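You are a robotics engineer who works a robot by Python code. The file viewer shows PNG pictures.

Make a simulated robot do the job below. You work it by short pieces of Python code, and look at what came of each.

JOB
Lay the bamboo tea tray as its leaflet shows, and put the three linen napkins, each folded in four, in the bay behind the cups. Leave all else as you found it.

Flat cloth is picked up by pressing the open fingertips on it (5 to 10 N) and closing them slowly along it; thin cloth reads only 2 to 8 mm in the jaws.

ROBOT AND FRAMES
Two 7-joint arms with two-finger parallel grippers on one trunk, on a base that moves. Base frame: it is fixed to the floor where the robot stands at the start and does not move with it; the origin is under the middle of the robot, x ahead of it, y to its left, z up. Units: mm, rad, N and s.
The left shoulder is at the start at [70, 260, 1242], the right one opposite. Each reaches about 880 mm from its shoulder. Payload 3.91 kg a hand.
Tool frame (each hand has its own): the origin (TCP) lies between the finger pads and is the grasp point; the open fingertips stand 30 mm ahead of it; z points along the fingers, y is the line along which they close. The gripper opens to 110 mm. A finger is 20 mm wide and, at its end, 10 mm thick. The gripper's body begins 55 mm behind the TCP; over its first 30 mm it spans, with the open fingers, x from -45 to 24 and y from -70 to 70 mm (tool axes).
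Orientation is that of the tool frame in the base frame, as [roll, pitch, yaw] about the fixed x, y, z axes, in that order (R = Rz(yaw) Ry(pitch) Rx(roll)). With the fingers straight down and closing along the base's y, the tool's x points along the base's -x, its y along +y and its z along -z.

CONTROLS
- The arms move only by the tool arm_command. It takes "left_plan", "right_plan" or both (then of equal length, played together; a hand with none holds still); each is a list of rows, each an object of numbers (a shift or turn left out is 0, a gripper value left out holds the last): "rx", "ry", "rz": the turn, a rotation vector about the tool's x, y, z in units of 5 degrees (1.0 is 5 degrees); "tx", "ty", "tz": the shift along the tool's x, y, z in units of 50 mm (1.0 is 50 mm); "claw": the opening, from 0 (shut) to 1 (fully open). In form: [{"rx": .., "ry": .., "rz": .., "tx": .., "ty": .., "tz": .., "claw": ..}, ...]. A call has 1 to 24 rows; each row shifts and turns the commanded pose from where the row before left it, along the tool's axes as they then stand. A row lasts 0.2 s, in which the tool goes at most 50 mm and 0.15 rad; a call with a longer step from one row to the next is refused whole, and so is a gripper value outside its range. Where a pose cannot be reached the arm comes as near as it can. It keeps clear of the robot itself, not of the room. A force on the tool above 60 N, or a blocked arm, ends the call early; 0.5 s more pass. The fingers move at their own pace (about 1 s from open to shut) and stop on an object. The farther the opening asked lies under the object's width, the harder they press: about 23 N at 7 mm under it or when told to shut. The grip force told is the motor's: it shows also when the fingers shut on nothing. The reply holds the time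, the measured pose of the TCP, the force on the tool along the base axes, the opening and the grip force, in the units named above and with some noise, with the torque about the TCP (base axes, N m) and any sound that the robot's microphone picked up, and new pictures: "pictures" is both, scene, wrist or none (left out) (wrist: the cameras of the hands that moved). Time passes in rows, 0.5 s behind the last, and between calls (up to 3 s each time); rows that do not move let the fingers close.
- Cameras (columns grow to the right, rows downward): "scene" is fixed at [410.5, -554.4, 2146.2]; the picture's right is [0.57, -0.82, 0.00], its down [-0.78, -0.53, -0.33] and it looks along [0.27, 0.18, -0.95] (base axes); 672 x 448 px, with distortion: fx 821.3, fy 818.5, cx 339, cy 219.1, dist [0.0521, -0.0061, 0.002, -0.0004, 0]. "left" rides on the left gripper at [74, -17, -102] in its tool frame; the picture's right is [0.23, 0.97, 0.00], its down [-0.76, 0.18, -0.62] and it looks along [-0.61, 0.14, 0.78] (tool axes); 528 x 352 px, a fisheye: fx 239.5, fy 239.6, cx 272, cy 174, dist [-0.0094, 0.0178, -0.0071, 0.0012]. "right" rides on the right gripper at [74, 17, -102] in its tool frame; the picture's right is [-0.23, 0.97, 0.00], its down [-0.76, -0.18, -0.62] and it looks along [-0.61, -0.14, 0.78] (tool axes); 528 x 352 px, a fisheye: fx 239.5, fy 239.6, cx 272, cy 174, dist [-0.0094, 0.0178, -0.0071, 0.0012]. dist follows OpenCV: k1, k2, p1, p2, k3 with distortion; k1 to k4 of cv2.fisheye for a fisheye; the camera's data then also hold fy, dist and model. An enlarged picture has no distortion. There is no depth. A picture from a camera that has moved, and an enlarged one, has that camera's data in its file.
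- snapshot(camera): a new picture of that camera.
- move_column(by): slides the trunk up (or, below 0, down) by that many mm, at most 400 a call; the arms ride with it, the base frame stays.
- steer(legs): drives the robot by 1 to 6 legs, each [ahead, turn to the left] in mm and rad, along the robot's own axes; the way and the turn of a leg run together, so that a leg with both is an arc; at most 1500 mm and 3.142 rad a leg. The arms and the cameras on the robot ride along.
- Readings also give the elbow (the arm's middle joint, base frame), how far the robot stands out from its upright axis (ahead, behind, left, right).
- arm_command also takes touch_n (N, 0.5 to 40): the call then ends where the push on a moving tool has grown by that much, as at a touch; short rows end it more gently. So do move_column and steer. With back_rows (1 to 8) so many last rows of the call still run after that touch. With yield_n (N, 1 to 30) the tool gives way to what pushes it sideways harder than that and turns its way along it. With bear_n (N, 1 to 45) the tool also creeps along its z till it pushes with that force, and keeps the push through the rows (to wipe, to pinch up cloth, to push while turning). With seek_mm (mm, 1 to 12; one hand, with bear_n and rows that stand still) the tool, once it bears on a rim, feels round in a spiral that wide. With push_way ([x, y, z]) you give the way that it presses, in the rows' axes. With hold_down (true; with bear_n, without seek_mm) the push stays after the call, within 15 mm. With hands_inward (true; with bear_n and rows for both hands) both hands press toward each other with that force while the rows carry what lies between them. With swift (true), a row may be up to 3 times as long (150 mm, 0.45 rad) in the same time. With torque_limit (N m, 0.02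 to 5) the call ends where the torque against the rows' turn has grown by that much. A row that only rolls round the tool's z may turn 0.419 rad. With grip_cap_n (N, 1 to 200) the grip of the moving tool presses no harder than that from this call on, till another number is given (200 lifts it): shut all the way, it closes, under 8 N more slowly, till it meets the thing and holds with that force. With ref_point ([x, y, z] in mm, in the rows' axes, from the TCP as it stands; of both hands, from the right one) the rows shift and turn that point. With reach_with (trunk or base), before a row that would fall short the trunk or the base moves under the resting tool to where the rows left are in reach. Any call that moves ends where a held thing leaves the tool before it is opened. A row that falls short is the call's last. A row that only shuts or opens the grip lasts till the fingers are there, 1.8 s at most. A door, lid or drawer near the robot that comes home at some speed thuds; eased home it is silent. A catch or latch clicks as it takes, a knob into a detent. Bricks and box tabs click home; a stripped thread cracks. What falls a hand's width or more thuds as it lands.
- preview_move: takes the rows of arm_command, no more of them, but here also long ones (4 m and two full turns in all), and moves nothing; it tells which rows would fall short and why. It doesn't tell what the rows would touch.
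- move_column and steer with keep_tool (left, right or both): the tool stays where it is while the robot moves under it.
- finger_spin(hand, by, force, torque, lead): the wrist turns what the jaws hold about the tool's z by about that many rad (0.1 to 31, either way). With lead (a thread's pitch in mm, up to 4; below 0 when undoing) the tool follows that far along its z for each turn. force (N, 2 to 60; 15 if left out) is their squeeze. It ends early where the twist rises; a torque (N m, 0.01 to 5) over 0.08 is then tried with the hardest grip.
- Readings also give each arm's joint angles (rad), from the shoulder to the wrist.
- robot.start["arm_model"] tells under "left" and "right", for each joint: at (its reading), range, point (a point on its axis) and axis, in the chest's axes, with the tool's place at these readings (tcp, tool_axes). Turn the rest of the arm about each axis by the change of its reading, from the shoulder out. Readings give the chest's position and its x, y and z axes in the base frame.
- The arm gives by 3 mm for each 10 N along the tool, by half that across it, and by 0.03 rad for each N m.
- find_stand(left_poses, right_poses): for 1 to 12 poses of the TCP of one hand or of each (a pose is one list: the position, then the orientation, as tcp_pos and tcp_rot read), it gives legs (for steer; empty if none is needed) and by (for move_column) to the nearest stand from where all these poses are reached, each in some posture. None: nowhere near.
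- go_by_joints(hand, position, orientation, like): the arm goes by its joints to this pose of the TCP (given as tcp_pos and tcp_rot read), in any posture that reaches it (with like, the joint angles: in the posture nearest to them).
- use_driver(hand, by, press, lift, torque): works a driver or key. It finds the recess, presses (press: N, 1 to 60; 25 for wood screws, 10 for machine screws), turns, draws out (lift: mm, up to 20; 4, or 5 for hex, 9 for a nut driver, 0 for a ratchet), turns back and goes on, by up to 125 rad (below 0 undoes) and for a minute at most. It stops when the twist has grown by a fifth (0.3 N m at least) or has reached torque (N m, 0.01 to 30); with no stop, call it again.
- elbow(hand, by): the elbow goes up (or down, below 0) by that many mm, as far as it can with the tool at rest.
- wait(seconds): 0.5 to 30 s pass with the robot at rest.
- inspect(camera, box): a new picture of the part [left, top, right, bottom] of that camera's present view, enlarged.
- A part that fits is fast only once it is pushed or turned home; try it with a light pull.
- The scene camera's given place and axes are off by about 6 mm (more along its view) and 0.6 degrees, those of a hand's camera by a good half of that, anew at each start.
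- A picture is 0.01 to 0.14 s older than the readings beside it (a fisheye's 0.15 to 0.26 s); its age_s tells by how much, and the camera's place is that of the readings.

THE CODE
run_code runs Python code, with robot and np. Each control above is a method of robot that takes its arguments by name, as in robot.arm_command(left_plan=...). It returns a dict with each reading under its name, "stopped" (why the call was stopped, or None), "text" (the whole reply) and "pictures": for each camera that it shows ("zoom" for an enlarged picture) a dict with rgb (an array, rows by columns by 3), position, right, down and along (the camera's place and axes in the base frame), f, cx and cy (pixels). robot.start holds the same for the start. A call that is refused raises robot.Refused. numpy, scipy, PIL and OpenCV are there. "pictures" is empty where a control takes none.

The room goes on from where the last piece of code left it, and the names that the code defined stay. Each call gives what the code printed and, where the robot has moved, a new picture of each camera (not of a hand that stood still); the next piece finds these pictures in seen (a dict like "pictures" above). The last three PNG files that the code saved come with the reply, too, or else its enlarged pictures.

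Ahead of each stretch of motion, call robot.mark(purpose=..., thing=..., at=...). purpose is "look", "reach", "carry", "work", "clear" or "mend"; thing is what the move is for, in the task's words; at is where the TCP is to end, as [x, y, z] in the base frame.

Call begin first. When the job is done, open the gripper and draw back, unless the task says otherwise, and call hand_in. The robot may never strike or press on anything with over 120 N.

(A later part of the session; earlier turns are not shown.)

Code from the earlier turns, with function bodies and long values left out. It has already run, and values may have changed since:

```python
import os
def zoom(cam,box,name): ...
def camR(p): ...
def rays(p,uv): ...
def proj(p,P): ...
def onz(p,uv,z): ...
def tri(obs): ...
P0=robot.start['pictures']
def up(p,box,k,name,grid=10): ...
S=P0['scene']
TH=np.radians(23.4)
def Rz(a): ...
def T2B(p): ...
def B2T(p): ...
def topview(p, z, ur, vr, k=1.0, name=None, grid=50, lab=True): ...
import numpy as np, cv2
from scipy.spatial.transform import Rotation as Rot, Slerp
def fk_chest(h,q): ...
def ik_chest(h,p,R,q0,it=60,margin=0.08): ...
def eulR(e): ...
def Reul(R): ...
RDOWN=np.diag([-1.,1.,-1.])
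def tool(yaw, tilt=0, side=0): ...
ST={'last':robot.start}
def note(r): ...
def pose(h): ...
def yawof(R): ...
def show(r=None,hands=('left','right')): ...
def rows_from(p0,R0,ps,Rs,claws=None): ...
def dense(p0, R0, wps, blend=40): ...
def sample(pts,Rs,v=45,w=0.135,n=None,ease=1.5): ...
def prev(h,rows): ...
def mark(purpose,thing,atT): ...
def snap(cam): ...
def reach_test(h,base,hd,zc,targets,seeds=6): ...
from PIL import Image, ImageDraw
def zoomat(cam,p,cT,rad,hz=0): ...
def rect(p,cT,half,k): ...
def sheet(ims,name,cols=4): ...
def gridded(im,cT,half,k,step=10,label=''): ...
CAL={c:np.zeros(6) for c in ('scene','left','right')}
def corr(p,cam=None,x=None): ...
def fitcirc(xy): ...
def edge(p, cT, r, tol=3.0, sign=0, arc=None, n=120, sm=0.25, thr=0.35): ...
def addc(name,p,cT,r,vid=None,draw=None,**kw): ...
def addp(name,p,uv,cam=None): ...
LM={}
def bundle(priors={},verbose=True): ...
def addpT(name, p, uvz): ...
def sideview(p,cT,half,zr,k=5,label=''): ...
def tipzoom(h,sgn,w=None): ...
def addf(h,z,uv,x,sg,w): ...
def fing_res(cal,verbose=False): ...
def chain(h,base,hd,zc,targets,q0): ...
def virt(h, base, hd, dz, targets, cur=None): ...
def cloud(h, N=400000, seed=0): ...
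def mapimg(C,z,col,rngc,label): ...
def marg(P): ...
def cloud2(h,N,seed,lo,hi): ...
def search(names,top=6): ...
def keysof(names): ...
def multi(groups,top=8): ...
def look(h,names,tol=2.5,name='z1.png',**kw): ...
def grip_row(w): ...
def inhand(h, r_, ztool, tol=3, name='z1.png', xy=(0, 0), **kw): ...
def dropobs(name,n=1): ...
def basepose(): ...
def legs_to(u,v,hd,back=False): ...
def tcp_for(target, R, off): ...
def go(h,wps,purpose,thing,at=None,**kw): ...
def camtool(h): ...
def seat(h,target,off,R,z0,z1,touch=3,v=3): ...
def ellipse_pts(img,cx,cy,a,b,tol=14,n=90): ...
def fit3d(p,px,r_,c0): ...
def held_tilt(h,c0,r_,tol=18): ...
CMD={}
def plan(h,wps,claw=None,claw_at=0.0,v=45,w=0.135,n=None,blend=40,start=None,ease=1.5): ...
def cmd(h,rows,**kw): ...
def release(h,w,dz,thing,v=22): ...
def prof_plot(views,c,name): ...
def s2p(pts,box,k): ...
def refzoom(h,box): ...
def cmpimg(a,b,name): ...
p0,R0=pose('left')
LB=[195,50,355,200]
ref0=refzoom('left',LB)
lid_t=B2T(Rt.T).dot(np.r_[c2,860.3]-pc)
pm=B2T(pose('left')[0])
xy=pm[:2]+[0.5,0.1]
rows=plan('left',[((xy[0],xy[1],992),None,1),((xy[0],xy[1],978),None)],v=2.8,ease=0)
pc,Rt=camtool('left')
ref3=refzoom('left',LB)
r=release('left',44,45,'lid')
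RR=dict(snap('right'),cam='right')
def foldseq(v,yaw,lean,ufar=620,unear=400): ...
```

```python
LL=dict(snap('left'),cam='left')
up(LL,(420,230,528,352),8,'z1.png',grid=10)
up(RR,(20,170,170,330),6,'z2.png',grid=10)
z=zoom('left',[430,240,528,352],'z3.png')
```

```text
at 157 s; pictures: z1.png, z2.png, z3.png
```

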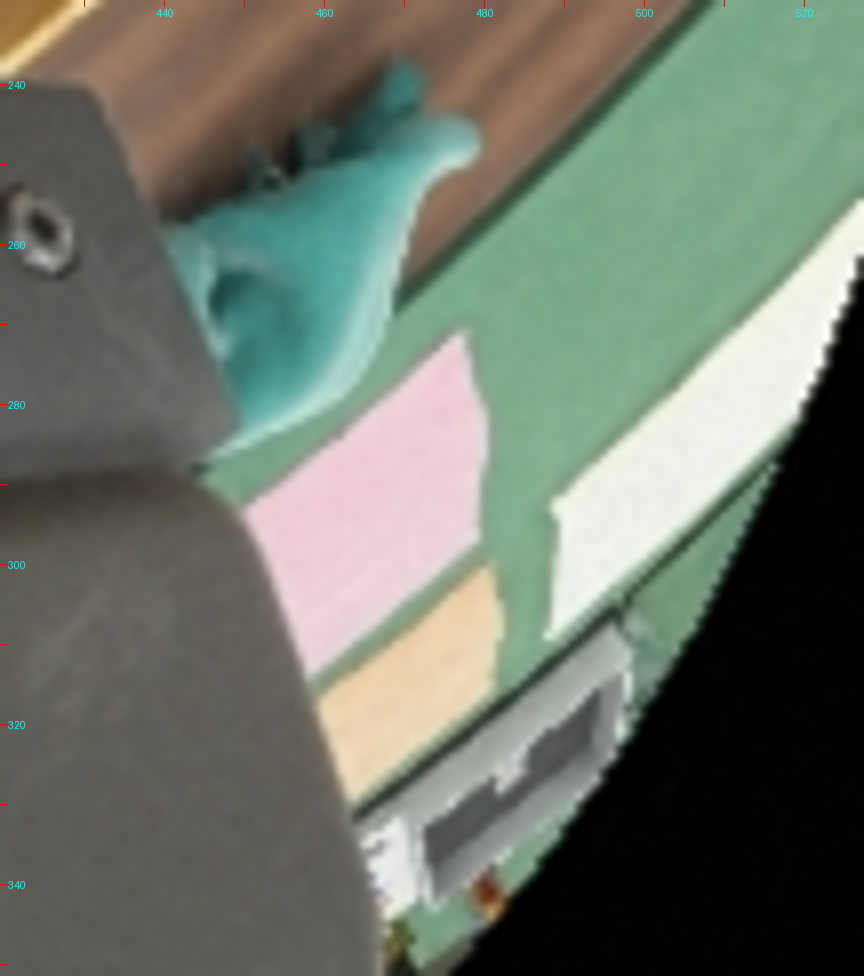

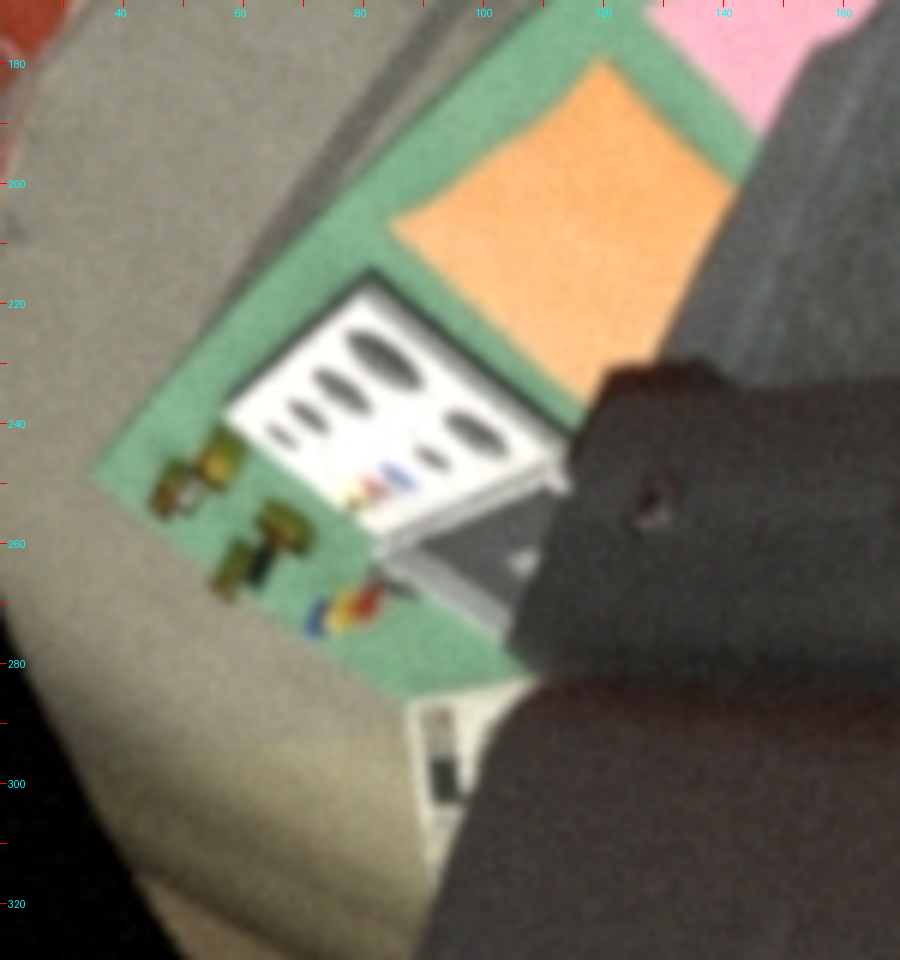

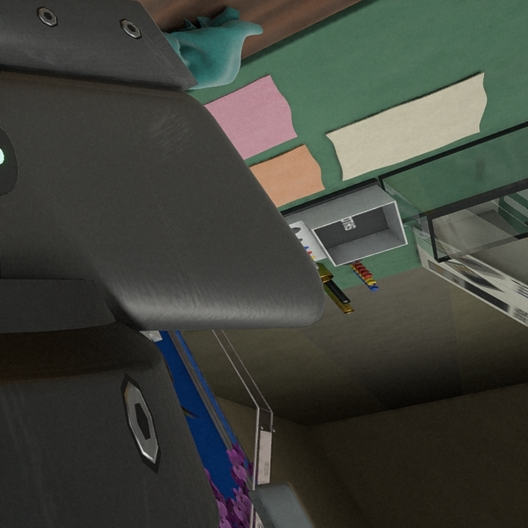

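```python
bp,h0=basepose(); print(bp,h0)
def chest2T(x,y,z): return np.r_[(bp+Rz(np.radians(h0))@np.array([x,y,0]))[:2],z]
PL=chest2T(530,235,1085); PR=chest2T(500,-215,1085); print(PL,PR)
Rc=Rz(np.radians(90))@RDOWN
for q7 in (1.5,-1.5):
    q,ep,er=ik_chest('right',np.array([500,-215,1085-bp[2]]),Rc,[1.6,0.3,-2.0,1.5,-1.1,0,q7]); print(q,ep,er)
q,ep,er=ik_chest('right',np.array([500,-215,1085-bp[2]]),Rc,[1.6,0.3,-2.0,1.5,-1.1,0,1.5])
qa=np.array(ST['last']['right_joint angles'])
for s in np.linspace(0,1,9):
    P,R,pts,_=fk_chest('right',qa+(q-qa)*s); print(round(s,2),P.round(0),R[:,2].round(2),'elbow',pts[3].round(0))
print(robot.go_by_joints.__doc__)
```

```text
[  86.5  -341.98 1385.5 ] -17.113589269255375
[ 662.18 -273.35 1085.  ] [ 501.09 -694.59 1085.  ]
[ 1.76  0.5  -2.01  1.87 -1.19  0.06  1.34] 0.002106404666012867 5.406940255725919e-06
[ 1.62  0.54 -1.78  1.84 -1.39 -0.01  1.3 ] 0.023983836005699012 0.00033687911184260804
0.0 [ 430. -440. -225.] [ 0. -0. -1.] elbow [ 259. -537.  178.]
0.12 [ 390. -523. -223.] [ 0.08  0.04 -1.  ] elbow [ 168. -592.  156.]
0.25 [ 354. -542. -264.] [ 0.12  0.16 -0.98] elbow [ 108. -626.   92.]
0.38 [ 347. -502. -321.] [ 0.13  0.33 -0.94] elbow [  95. -639.    9.]
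0.5 [ 369. -421. -363.] [ 0.09  0.48 -0.87] elbow [ 132. -629.  -66.]
0.62 [ 400. -327. -376.] [-0.01  0.55 -0.84] elbow [ 207. -598. -106.]
0.75 [ 428. -249. -367.] [-0.1   0.49 -0.86] elbow [ 295. -549.  -98.]
0.88 [ 457. -209. -343.] [-0.12  0.3  -0.95] elbow [ 371. -487.  -41.]
1.0 [ 500. -215. -300.] [-0. -0. -1.] elbow [ 412. -416.   51.]
None
at 157 s; pictures: none, as the robot has not moved
```

```python
mark('reach','pink napkin',(622,-1100,882))
PL=chest2T(530,235,1090); PR=chest2T(500,-215,1100)
r=go('left',[((520,-350,1075),None,40),(PL,tool(270+h0))],None,None,claw=40,v=45)
q,ep,er=ik_chest('right',np.array([500,-215,1100-bp[2]]),Rc,[1.76,0.5,-2.0,1.87,-1.19,0.06,1.34])
mark('reach','pink napkin',(622,-1310,882))
r=note(robot.go_by_joints(hand='right',position=[float(x) for x in T2B(PR)],orientation=[float(x) for x in Reul(tool(90+h0))],like=[float(x) for x in q])); show(r)
```

```text
rows 7
t 158.5 stopped: None
left T [ 661.6 -272.8 1089.5] yaw -107.2 z [-0.002, -0.004, -1.0] F [ 0.1 -0.4 -0.2] M [0.05 0.01 0.01] w 40.5 g 0.1 q [ 1.83  0.48 -2.14  1.76 -1.09  0.14  1.24] elb [ 600.  -67. 1457.]
  | left joints allow a turn about the tool's z of: [4.363, -1.745]
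t 163.8 stopped: None
left T [ 661.9 -272.8 1089.8] yaw -107.2 z [0.001, -0.002, -1.0] F [-0.  -0.1 -0.3] M [ 0.02 -0.01 -0.01] w 40.5 g 0.1 q [ 1.84  0.48 -2.16  1.76 -1.07  0.15  1.25] elb [ 599.  -69. 1462.]
right T [ 501.3 -695.  1099.8] yaw 72.8 z [-0.0, 0.0, -1.0] F [ 0.3 -0.3  0. ] M [0.05 0.06 0.  ] w 110.0 g 0.1 q [ 1.76  0.51 -1.96  1.87 -1.24  0.07  1.34] elb [ 354. -864. 1439.]
at 164 s; pictures: scene, right, left
```

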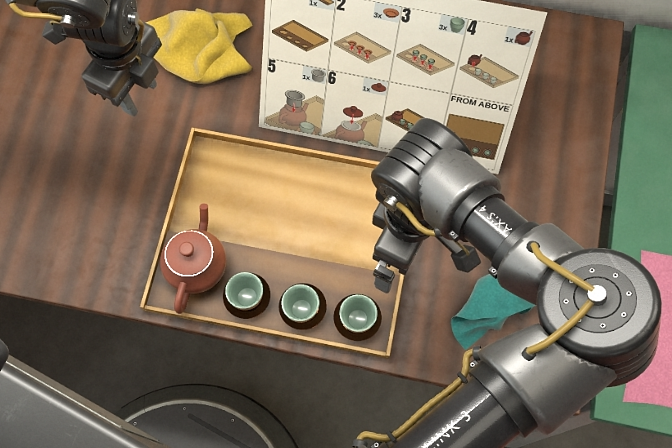

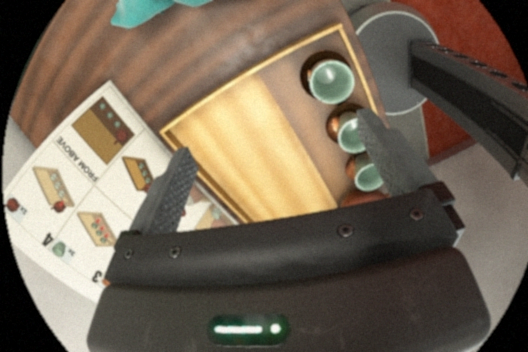

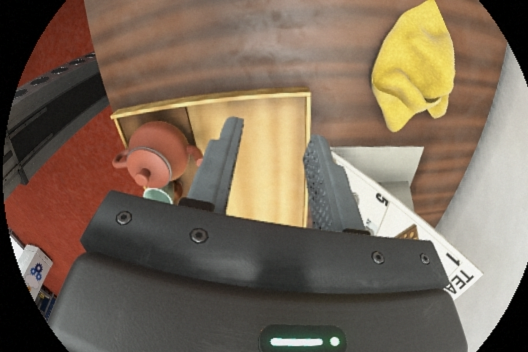

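```python
z=zoomat('scene',corr(S),(450,-500,900),200); Image.fromarray(z['rgb']).save('z3.png')
LM['k3']=dict(c=np.array([440.3,-648.8,909.8]),r=29.1,rg='cup',zg='k')
zk=zoomat('scene',corr(S),LM['k3']['c'],45); addc('k3',zk,LM['k3']['c'],29.1,tol=1.5,sign=-1)
Z=look('right',['k3'],sign=-1,tol=3)
camr=dict(snap('right'),cam='right'); ZR={k:zoomat('right',corr(camr),LM[k]['c'],35) for k in ('BR','FR')}
sheet([gridded(rect(corr(ZR[k]),LM[k]['c'],20,10),LM[k]['c'],20,10,5,label=k+str(LM[k]['c'].round(1))) for k in ZR],'z2.png')
ZRcal={k:corr(ZR[k]) for k in ZR}
legs=legs_to(50,-1350,0); print(legs)
r=note(robot.steer(legs=legs)); CMD.clear(); show(r); print(basepose())
```

```text
k3     scene c=[ 440.46 -649.04] r=29.03 z=909.8 inl=1.00
k3     right c=[ 438.76 -647.66] r=29.02 z=909.8 inl=1.00
[[0.0, -1.308407698642174], [1008.9613531556888, 0.0], [0.0, 1.607096178224651]]
t 176.8 stopped: None
left T [  555.  -1135.3  1090.1] yaw -91.4 z [0.002, -0.002, -1.0] F [ 0.2  0.  -0.3] M [0.01 0.03 0.  ] w 40.5 g 0.0 q [ 1.84  0.48 -2.16  1.76 -1.07  0.15  1.26] elb [ 440. -957. 1462.]
right T [  512.  -1584.7  1099.7] yaw 88.2 z [-0.002, 0.0, -1.0] F [-0.4  0.3  0.2] M [-0.03 -0.05 -0.01] w 110.0 g 0.0 q [ 1.76  0.51 -1.95  1.87 -1.25  0.07  1.34] elb [  415. -1787.  1439.]
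(array([   18.48, -1354.  ,  1386.2 ]), np.float64(-1.7581854088167028))
at 177 s; pictures: scene, right, left, z3.png, z1.png, z2.png
```

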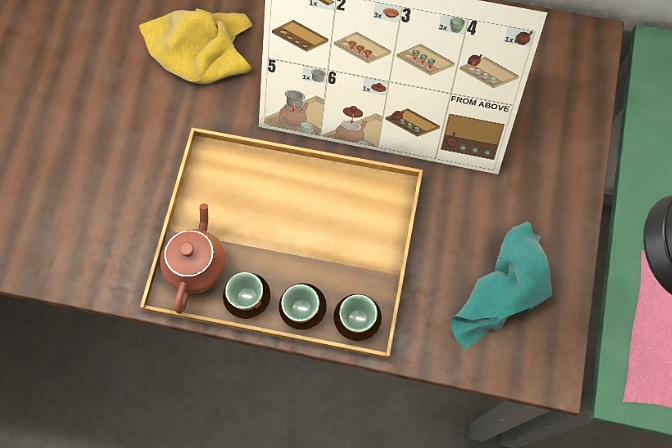

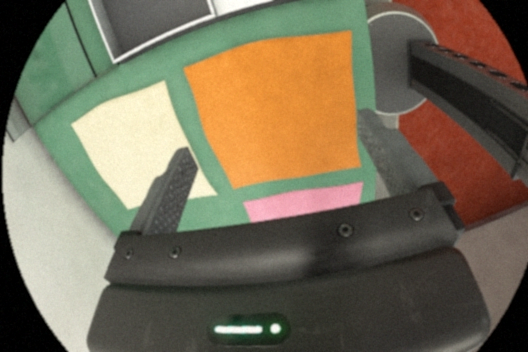

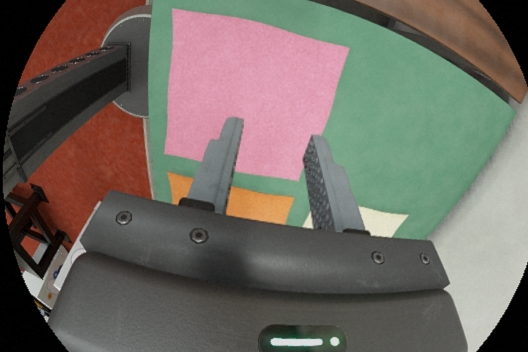

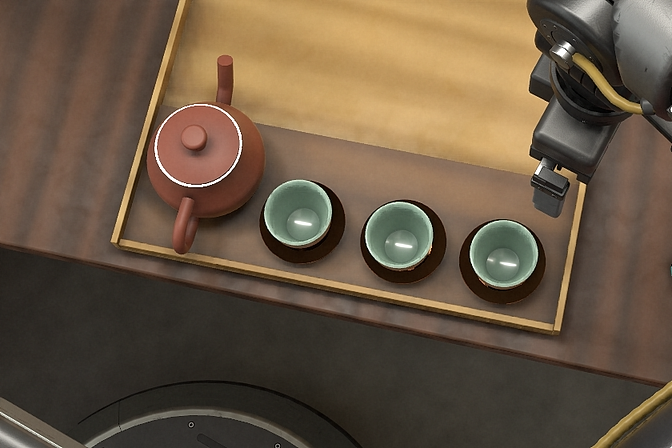

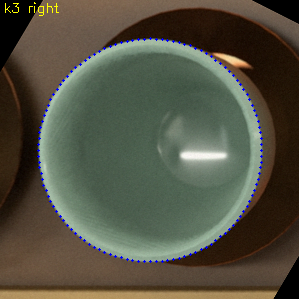

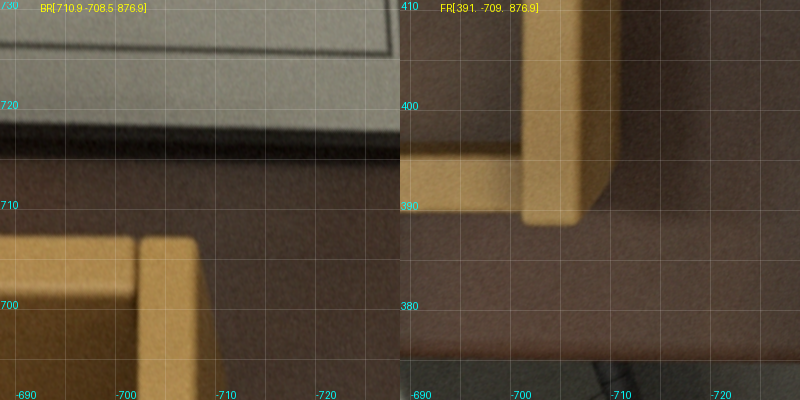

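```python
addp('BR',ZR['BR'],proj(ZRcal['BR'],T2B((707.2,-708.2,876.9)))[0]); addp('FR',ZR['FR'],proj(ZRcal['FR'],T2B((388.5,-707.1,876.9)))[0])
bundle(priors={('potT','z'):(938.3,0.8)},verbose=False); print(CAL,{k:LM[k]['c'].round(1) for k in ('FL','BL','BR','FR')})
ZT=851.5
def bigview(h,ur,vr,z=ZT,k=2.0,name=None,grid=50):
    cam=dict(snap(h),cam=h); cc=corr(cam)
    uu,vv=np.meshgrid(np.linspace(*ur,9),np.linspace(*vr,9)); q=proj(cc,T2B(np.c_[uu.ravel(),vv.ravel(),np.full(81,z)]))
    b=[int(max(0,q[:,0].min())),int(max(0,q[:,1].min())),int(min(528,q[:,0].max()+1)),int(min(352,q[:,1].max()+1))]
    zz=dict(robot.inspect(camera=h,box=b)['pictures']['zoom']); zz['cam']=h
    im=topview(corr(zz),z,ur,vr,k,name,grid); return zz,im
NL,_=bigview('left',(350,700),(-1400,-1030),name='z1.png',k=2.5)
NR,_=bigview('right',(350,980),(-1720,-1280),name='z2.png',k=1.7)
```

```text
{'scene': array([-5.36, -1.21,  6.94, -0.51, -1.1 , -5.35]), 'left': array([-2.39,  0.34,  8.23, -1.63, -1.41,  2.95]), 'right': array([ 4.64,  1.43, -7.27, -0.28, -1.88, -1.78])} {'FL': array([ 389.2, -307.8,  877. ]), 'BL': array([ 709.9, -307.4,  877. ]), 'BR': array([ 709.9, -708.8,  877. ]), 'FR': array([ 390.3, -708.5,  877. ])}
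at 177 s; pictures: z1.png, z2.png
```

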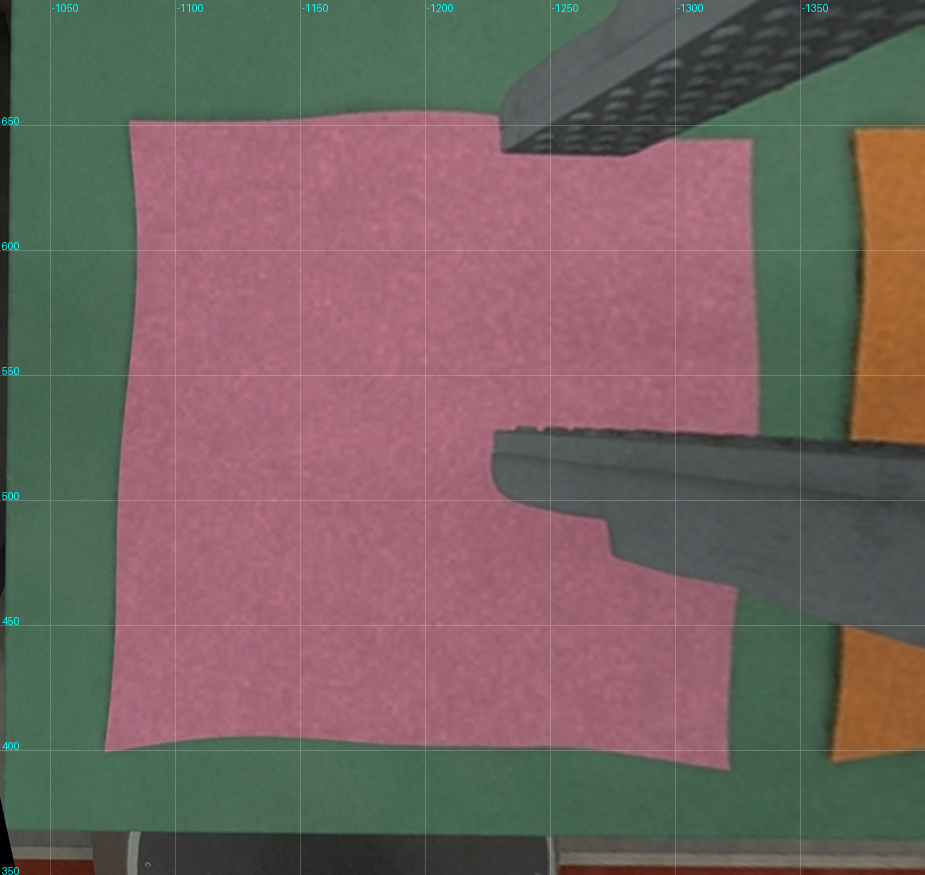

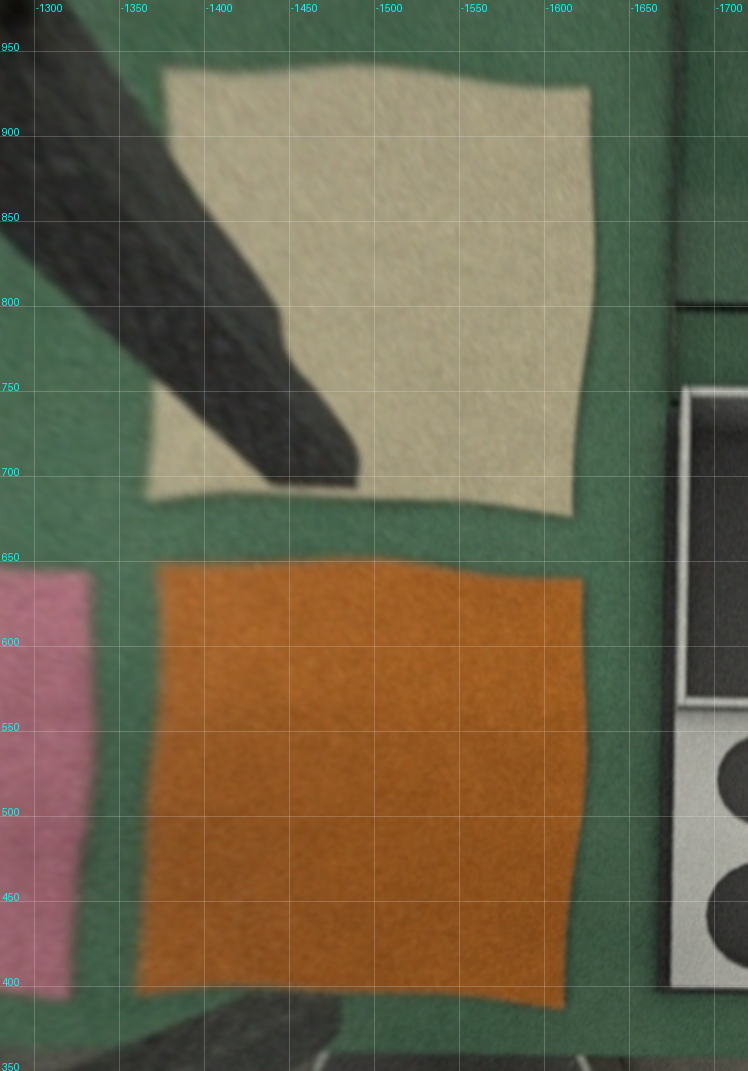

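```python
zz,im=bigview('left',(385,425),(-1200,-1060),k=8,name='z1.png',grid=10)
zr1=zoom('right',[0,0,240,150],'z2.png'); zr1['cam']='right'
zz,im=bigview('left',(560,660),(-1110,-1065),k=9,name='z3.png',grid=10)
```

```text
at 177 s; pictures: z1.png, z2.png, z3.png
```

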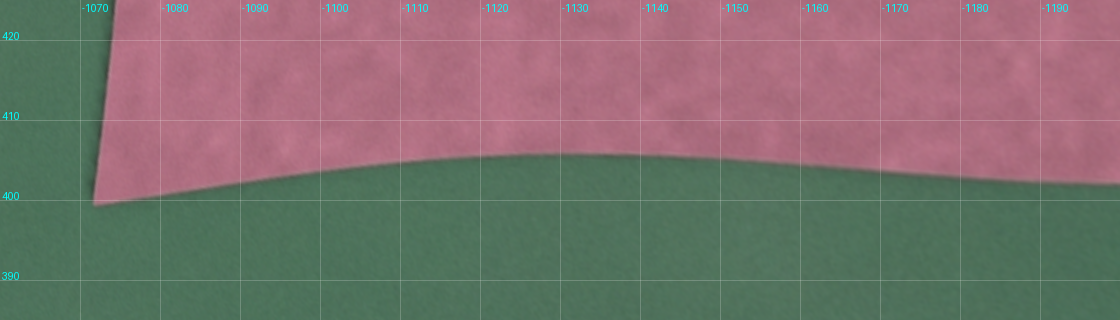

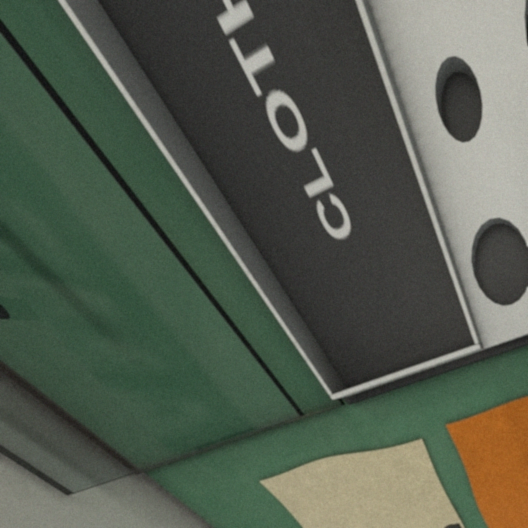

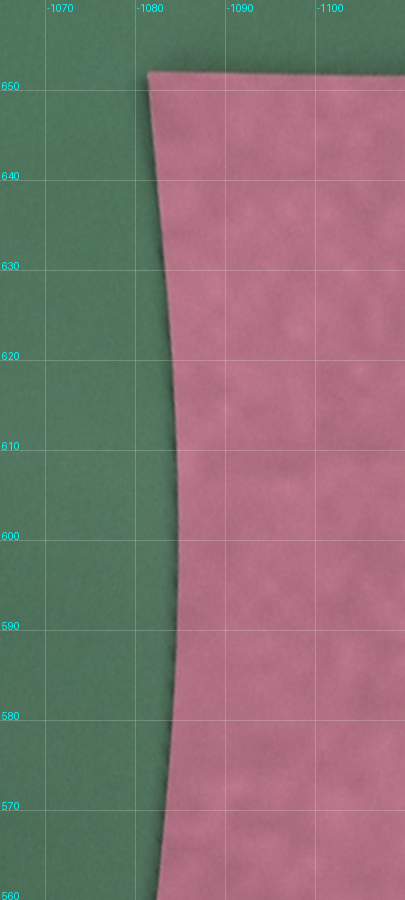

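```python
WW={h:camtool(h)[0]-B2T(pose(h)[0]) for h in ('left','right')}; print(WW)
WW['left']=np.array([1.0,-0.45,0.15])
def lean(R,deg,az=0):
    # tip the fingers toward the direction az (table frame, degrees)
    ax=T2B([np.sin(np.radians(az)),-np.cos(np.radians(az)),0]); return Rot.from_rotvec(ax*np.radians(deg)).as_matrix()@R
print(B2T(lean(tool(268),30)[:,2]))
def tip2tcp(h,tip,R): return np.array(tip,float)-30*B2T(R[:,2])-WW[h]
def tipnow(h):
    p,R=pose(h); return B2T(p)+WW[h]+30*B2T(R[:,2])
def plan2(wl,wr,cl=None,cr=None,**kw):
    n=kw.pop('n',None) or max(len(plan('left',wl,**kw)),len(plan('right',wr,**kw)))
    return plan('left',wl,claw=cl,n=n,**kw),plan('right',wr,claw=cr,n=n,**kw)
def cmd2(a,b,check=True,**kw):
    if check:
        t=robot.preview_move(left_plan=a,right_plan=b)['text']
        if 'every row' not in t: print('NOT MOVED',t); raise RuntimeError('reach')
    r=note(robot.arm_command(left_plan=a,right_plan=b,**kw))
    for h in ('left','right'):
        if ('plannedR',h) in ST: CMD[h]=ST['plannedR',h]
    show(r); return r
RL,RRt=tool(268),tool(88)
pl_=np.array([623.5,-1102,854.5]); pr_=np.array([616.5,-1313,854.5])
a,b=plan2([(tip2tcp('left',pl_+[0,0,70],RL),RL,50),(tip2tcp('left',pl_+[0,0,12],RL),None)],[(tip2tcp('right',pr_+[0,-20,90],RRt),RRt,60),(tip2tcp('right',pr_+[0,0,12],RRt),None)],44,44,ease=2.5)
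print(len(a),robot.preview_move(left_plan=a,right_plan=b)['text'])
def rows_for(h,seq):
    p0,R0=pose(h); return rows_from(p0,R0,[T2B(tip2tcp(h,p,R)) for p,R in seq],[R for p,R in seq])
def fs(p,R): return [(p+[0,0,70],R),(p,R),(p+[-22,0,0],R),(p+[-45,0,50],lean(R,8)),(p+[-98,4,65],lean(R,18)),(p+[-150,6,45],lean(R,28)),(p+[-174,7,10],lean(R,30)),(p+[-200,7,60],lean(R,30))]
print(robot.preview_move(left_plan=rows_for('left',fs(pl_,RL)),right_plan=rows_for('right',fs(pr_,RRt)))['text'])
```

```text
{'left': array([ 1.04, -0.55,  0.1 ]), 'right': array([ 0.08,  0.81, -1.2 ])}
[ 0.5   0.   -0.87]
11 right hand would fall short: row 9, 10, 11 (row 9: joint 2, 3 at its end (1 is at the shoulder); short by 12.0 mm and 0.0 rad; the last pose is in reach with the trunk moved by -150.0 mm; with reach_with the robot looks for a place from which the rows are in reach)
right hand would fall short: row 1, 2, 3 (row 1: joint 2 at its end (1 is at the shoulder); short by 16.0 mm and 0.0 rad; another posture of the arm reaches the last pose; with reach_with the robot looks for a place from which the rows are in reach)
at 177 s; pictures: scene
```

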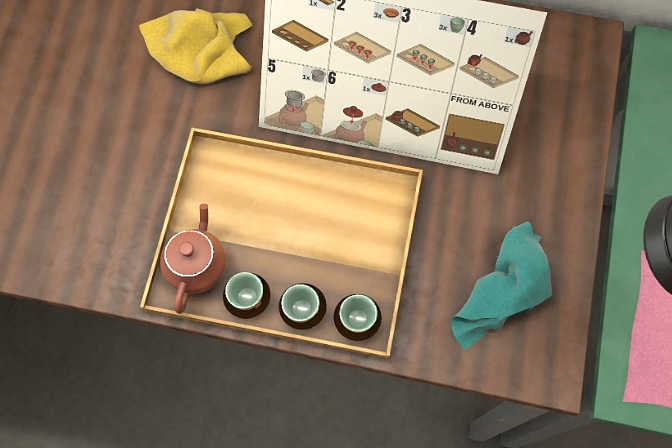

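```python
bp,h0=basepose()
ol_=np.array([621,-1392,854.5]); or_=np.array([612,-1603,854.5])
def tc(h,seq): return [(tip2tcp(h,p,R),R) for p,R in seq]
for d in (60,85,110):
    b_=bp[:2]+d*np.array([np.cos(np.radians(h0)),np.sin(np.radians(h0))]); print(d,b_)
    print('  L',virt('left',b_,h0,0,tc('left',fs(pl_,RL)+fs(ol_,RL))))
    print('  R',virt('right',b_,h0,0,tc('right',fs(pr_,RRt)+fs(or_,RRt))))
```

```text
60 [   78.45 -1355.84]
  L left hand would fall short: row 8, 9, 10, 11, 12, 14, 16 (row 8: the arm can't take that pose from this posture; short by 25.0 mm and 0.0 rad; the last pose is in reach with the trunk moved by -300.0 mm; with reach_with the robot looks for a place from which the rows are in reach)
  R right hand would fall short: row 8, 16 (row 8: the arm would meet the robot's body; short by 56.0 mm and 0.0 rad; another posture of the arm reaches the last pose; with reach_with the robot looks for a place from which the rows are in reach)
85 [  103.44 -1356.61]
  L left hand would fall short: row 8, 9, 10, 11, 12, 14, 15, 16 (row 8: the arm would meet the robot's body; short by 5.0 mm and 0.0 rad; the last pose is in reach with the trunk moved by -400.0 mm; with reach_with the robot looks for a place from which the rows are in reach)
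  R right hand would fall short: row 7, 8, 9 (row 7: joint 2, 5 at its end (1 is at the shoulder); short by 44.0 mm and 0.035 rad; another posture of the arm reaches the last pose; with reach_with the robot looks for a place from which the rows are in reach)
110 [  128.43 -1357.38]
  L left hand would fall short: row 10, 11, 13, 14, 15, 16 (row 10: the arm would meet the robot's body; short by 63.0 mm and 0.0 rad; no clear posture reaches the last pose from here; it does with the base -100.0 mm ahead and 0.0 to the left; it does with the tool turned by [-0.105, 0.244, 0.0] rad about the base axes; with reach_with the robot looks for a place from which the rows are in reach)
  R right hand would fall short: row 6, 7, 8, 9, 15, 16 (row 6: joint 2, 5 at its end (1 is at the shoulder); short by 17.0 mm and 0.052 rad; another posture of the arm reaches the last pose; with reach_with the robot looks for a place from which the rows are in reach)
at 177 s; pictures: scene
```

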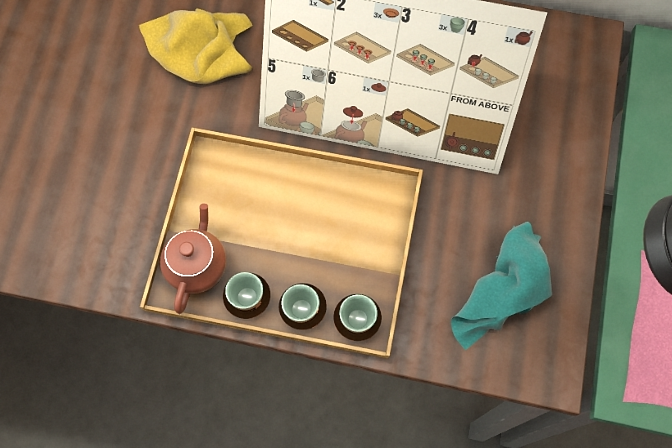

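```python
def virt2(base,hd,dz,sl,sr):
    r=ST['last']; cp=np.array(r['chest position']); Rc=np.array(r['chest axes']).T
    Rb=Rz(TH+np.radians(hd)); pb=T2B([base[0],base[1],cp[2]+dz]); pl={}
    for h,tg in (('left',sl),('right',sr)):
        p0,R0=pose(h); pl[h+'_plan']=rows_from(p0,R0,[cp+Rc@Rb.T@(T2B(p)-pb) for p,R in tg],[Rc@Rb.T@R for p,R in tg])
    t=robot.preview_move(**pl)['text']; return 'OK' if 'every row' in t else t[:150]
for dz in (0,-70,-140):
    for hd in (h0,6,13):
        print(dz,round(hd),'pink',virt2(bp[:2],hd,dz,tc('left',fs(pl_,RL)),tc('right',fs(pr_,RRt))))
    for hd in (h0,-8,-15):
        print(dz,round(hd),'orange',virt2(bp[:2],hd,dz,tc('left',fs(ol_,RL)),tc('right',fs(or_,RRt))))
```

```text
0 -2 pink right hand would fall short: row 1, 2, 3 (row 1: joint 2 at its end (1 is at the shoulder); short by 16.0 mm and 0.0 rad; another posture of the arm r
0 6 pink OK
0 13 pink left hand would fall short: row 2 (row 2: joint 3 at its end (1 is at the shoulder); short by 8.0 mm and 0.0 rad; another posture of the arm reaches t
0 -2 orange left hand would fall short: row 2 (row 2: joint 2, 3 at its end (1 is at the shoulder); short by 33.0 mm and 0.0 rad; another posture of the arm reach
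0 -8 orange OK
0 -15 orange OK
-70 -2 pink right hand would fall short: row 2, 8 (row 2: joint 2 at its end (1 is at the shoulder); short by 66.0 mm and 0.0 rad; the last pose is in reach with 
-70 6 pink OK
-70 13 pink OK
-70 -2 orange OK
-70 -8 orange OK
-70 -15 orange OK
-140 -2 pink left hand would fall short: row 8 (row 8: joint 3, 4 at its end (1 is at the shoulder); short by 33.0 mm and 0.0 rad; the last pose is in reach with t
-140 6 pink OK
-140 13 pink OK
-140 -2 orange right hand would fall short: row 8 (row 8: joint 3, 4 at its end (1 is at the shoulder); short by 28.0 mm and 0.0 rad; the last pose is in reach with 
-140 -8 orange OK
-140 -15 orange OK
at 177 s; pictures: scene
```

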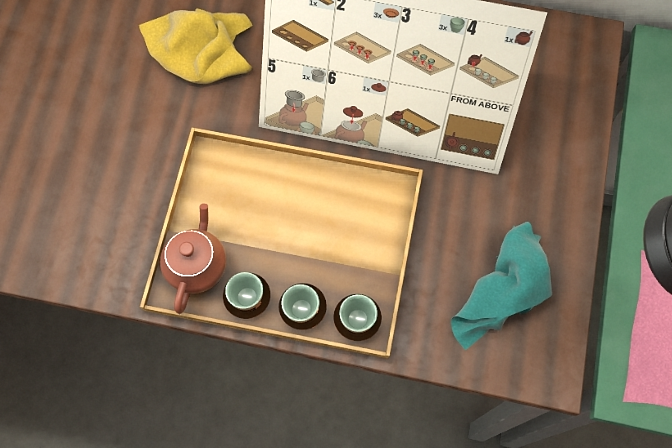

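```python
mark('reach','pink napkin',(623,-1102,884))
r=note(robot.steer(legs=[[0.,float(np.radians(9-h0))]]))
r=note(robot.move_column(by=-70)); CMD.clear(); print(basepose())
a,b=plan2([(tip2tcp('left',pl_+[0,0,60],RL),RL,40),(tip2tcp('left',pl_+[0,0,12],RL),None)],[(tip2tcp('right',pr_+[0,-10,70],RRt),RRt,45),(tip2tcp('right',pr_+[0,0,12],RRt),None)],44,44,ease=2.5)
r=cmd2(a+[{}],b+[{}])
def near(h,cT,half=60,k=4.5,z=ZT):
    cam=dict(snap(h),cam=h); c=np.array([cT[0],cT[1],z]); zz=zoomat(h,corr(cam),c,half*1.2)
    return zz,gridded(rect(corr(zz),c,half,k),c,half,k,10,label=h)
zl_,i1=near('left',pl_); zr_,i2=near('right',pr_); sheet([i1,i2],'z1.png')
print(tipnow('left'),tipnow('right'))
```

```text
(array([   18.19, -1354.42,  1315.8 ]), np.float64(9.269817801612422))
t 182.1 stopped: None
left T [  622.1 -1101.9   895.7] yaw -92.3 z [-0.004, 0.0, -1.0] F [ 0.2 -0.3 -0.2] M [0.05 0.02 0.  ] w 43.5 g 0.1 q [ 1.49  0.05 -2.2   0.88 -1.01  0.33  0.74] elb [  417. -1029.  1268.]
right T [  616.  -1313.1   896.6] yaw 88.0 z [-0.002, -0.004, -1.0] F [0.2 0.4 0. ] M [-0.06  0.02  0.  ] w 44.6 g 0.0 q [ 1.46 -0.07 -2.06  0.93 -1.11  0.19  1.27] elb [  488. -1487.  1259.]
  | left joints allow a turn about the tool's z of: [4.014, -2.793]
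  | right joints allow a turn about the tool's z of: [2.094, -4.538]
[  622.95 -1102.32   865.85] [  615.98 -1312.43   865.4 ]
at 182 s; pictures: scene, right, left, z1.png
```

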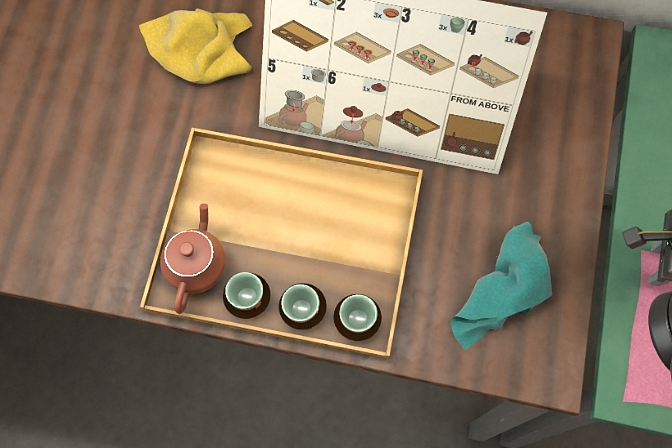

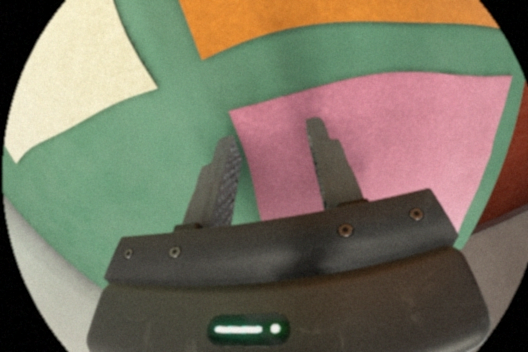

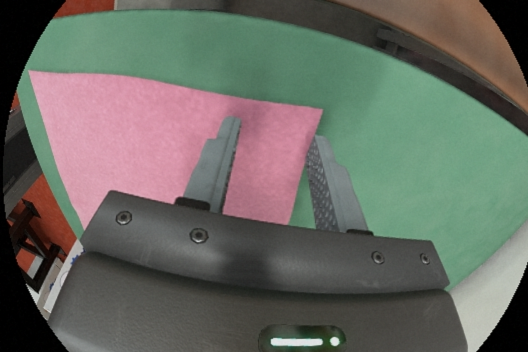

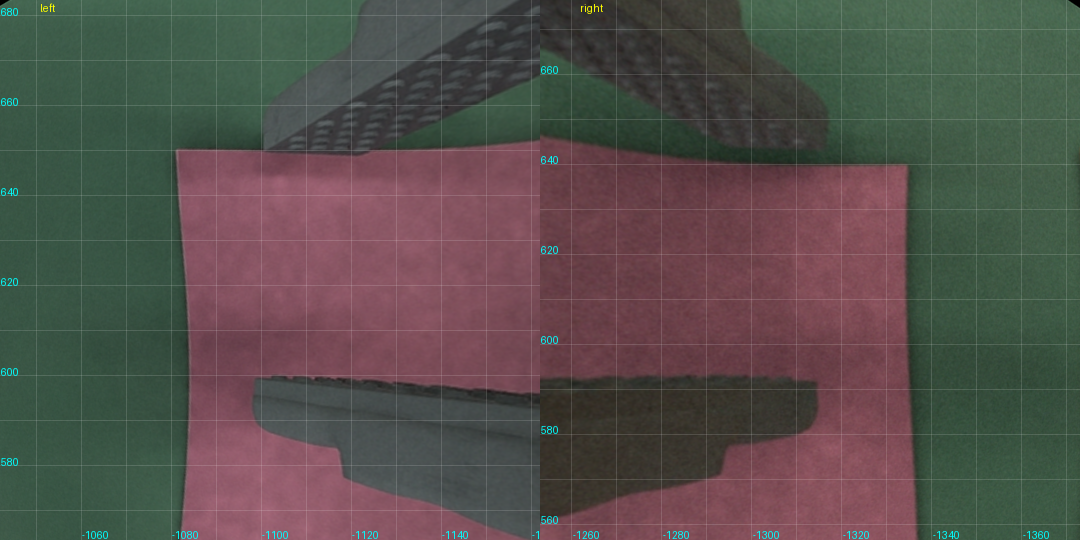

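```python
pl_=np.array([621.5,-1101.5,854]); pr_=np.array([611.5,-1315,854])
a,b=plan2([(tip2tcp('left',pl_,RL),RL)],[(tip2tcp('right',pr_,RRt),RRt)],n=3)
r=cmd2(a,b)
mark('work','pink napkin: pinch far corners',(600,-1102,882))
r=note(robot.arm_command(left_plan=[{}]*3,right_plan=[{}]*3,bear_n=7)); show(r)
print(tipnow('left'),tipnow('right'))
zl_,i1=near('left',pl_); zr_,i2=near('right',pr_); sheet([i1,i2],'z1.png')
```

```text
t 183.2 stopped: None
left T [  620.1 -1100.9   884.1] yaw -92.2 z [-0.002, 0.0, -1.0] F [ 0.2 -0.1 -0.1] M [0.02 0.02 0.  ] w 43.5 g 0.0 q [ 1.47  0.05 -2.21  0.86 -0.99  0.32  0.74] elb [  417. -1031.  1259.]
right T [  612.  -1316.1   885.4] yaw 87.9 z [-0.002, -0.002, -1.0] F [-0.2  0.3  0. ] M [-0.03 -0.03  0.  ] w 44.6 g 0.0 q [ 1.44 -0.06 -2.06  0.94 -1.1   0.17  1.27] elb [  487. -1490.  1252.]
  | left joints allow a turn about the tool's z of: [4.014, -2.793]
  | right joints allow a turn about the tool's z of: [2.094, -4.538]
t 184.7 stopped: None
left T [  620.5 -1100.8   881.8] yaw -92.2 z [-0.0, 0.0, -1.0] F [-0.2  0.4  6.1] M [ 0.07 -0.01  0.  ] w 43.5 g 0.1 q [ 1.46  0.04 -2.22  0.84 -0.99  0.32  0.73] elb [  417. -1034.  1256.]
right T [  611.4 -1315.7   880.8] yaw 87.9 z [0.002, -0.002, -1.0] F [ 0.4 -0.4  6.6] M [-0.08  0.1   0.02] w 42.9 g 0.0 q [ 1.43 -0.07 -2.07  0.92 -1.09  0.17  1.26] elb [  485. -1488.  1248.]
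  | left joints allow a turn about the tool's z of: [4.014, -2.793]
  | right joints allow a turn about the tool's z of: [2.094, -4.538]
[  621.46 -1101.2    851.95] [  611.57 -1315.     849.6 ]
at 185 s; pictures: scene, right, left, z1.png
```

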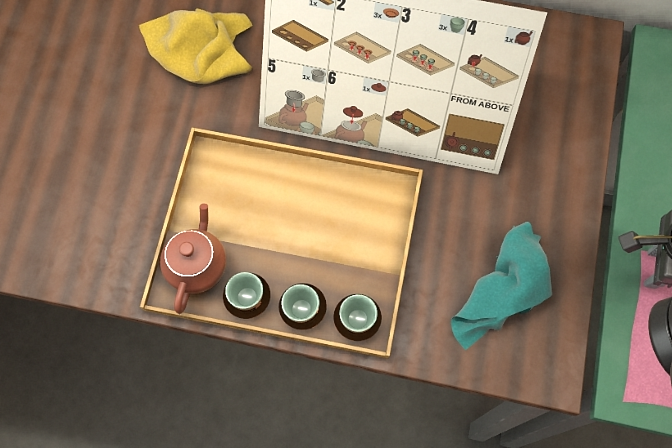

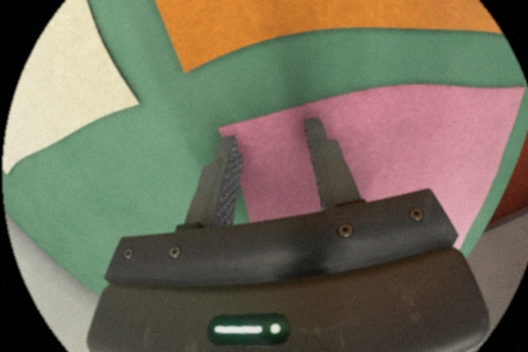

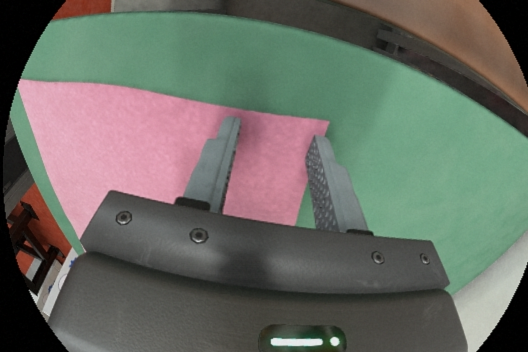

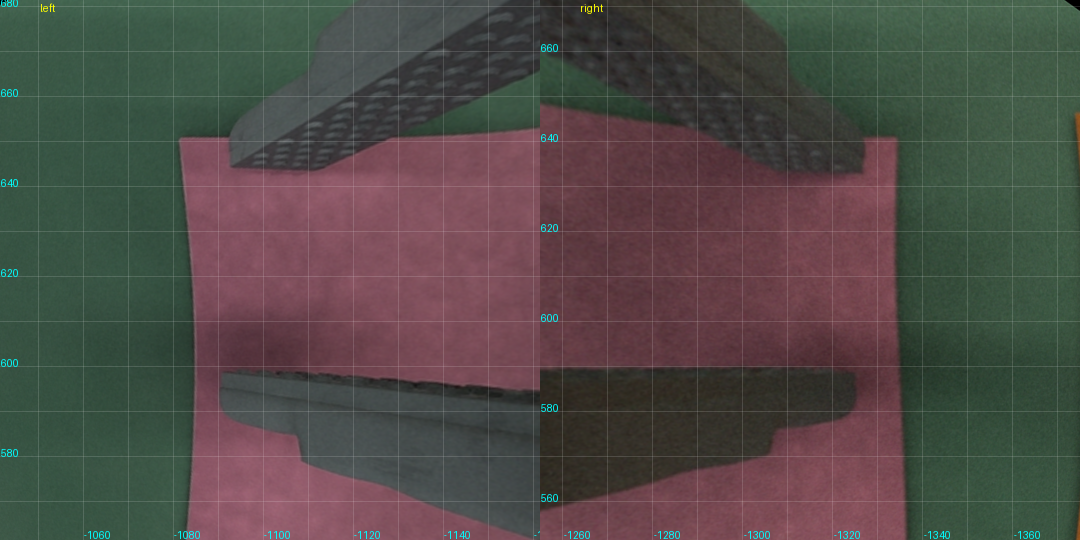

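```python
def pinch_rows(w0,sy,step=4.0,keep=1.0):
    ws=list(np.arange(w0-step,9,-step))+[5,0]; rows=[]; w=w0
    for x in ws:
        rows.append(dict(ty=float(sy*keep*(w-max(x,3))/2/50),claw=float(x/110))); w=max(x,3)
    return rows+[{},{}]
a=pinch_rows(44,-1); b=pinch_rows(44,1); print(len(a))
r=note(robot.arm_command(left_plan=a,right_plan=b,bear_n=7)); show(r)
print(tipnow('left'),tipnow('right'))
zl_,i1=near('left',tipnow('left')); zr_,i2=near('right',tipnow('right')); sheet([zl_['rgb'],zr_['rgb'],i1,i2],'z1.png',2)
```

```text
12
t 192.1 stopped: None
left T [  602.3 -1100.7   881.9] yaw -92.3 z [0.004, -0.002, -1.0] F [ 3.6 -0.7  6.6] M [ 0.04 -0.06 -0.02] w 2.8 g 4.1 q [ 1.48  0.11 -2.16  1.   -1.    0.22  0.78] elb [  413. -1009.  1263.]
right T [  593.6 -1315.4   880.7] yaw 87.9 z [0.006, -0.002, -1.0] F [3.  0.9 7. ] M [-0.02 -0.05  0.01] w 9.4 g 23.3 q [ 1.43 -0.03 -2.04  1.04 -1.1   0.09  1.33] elb [  489. -1501.  1249.]
  | left joints allow a turn about the tool's z of: [4.014, -2.618]
  | right joints allow a turn about the tool's z of: [1.92, -4.712]
[  603.39 -1101.24   852.05] [  593.85 -1314.69   849.5 ]
at 192 s; pictures: scene, right, left, z1.png
```

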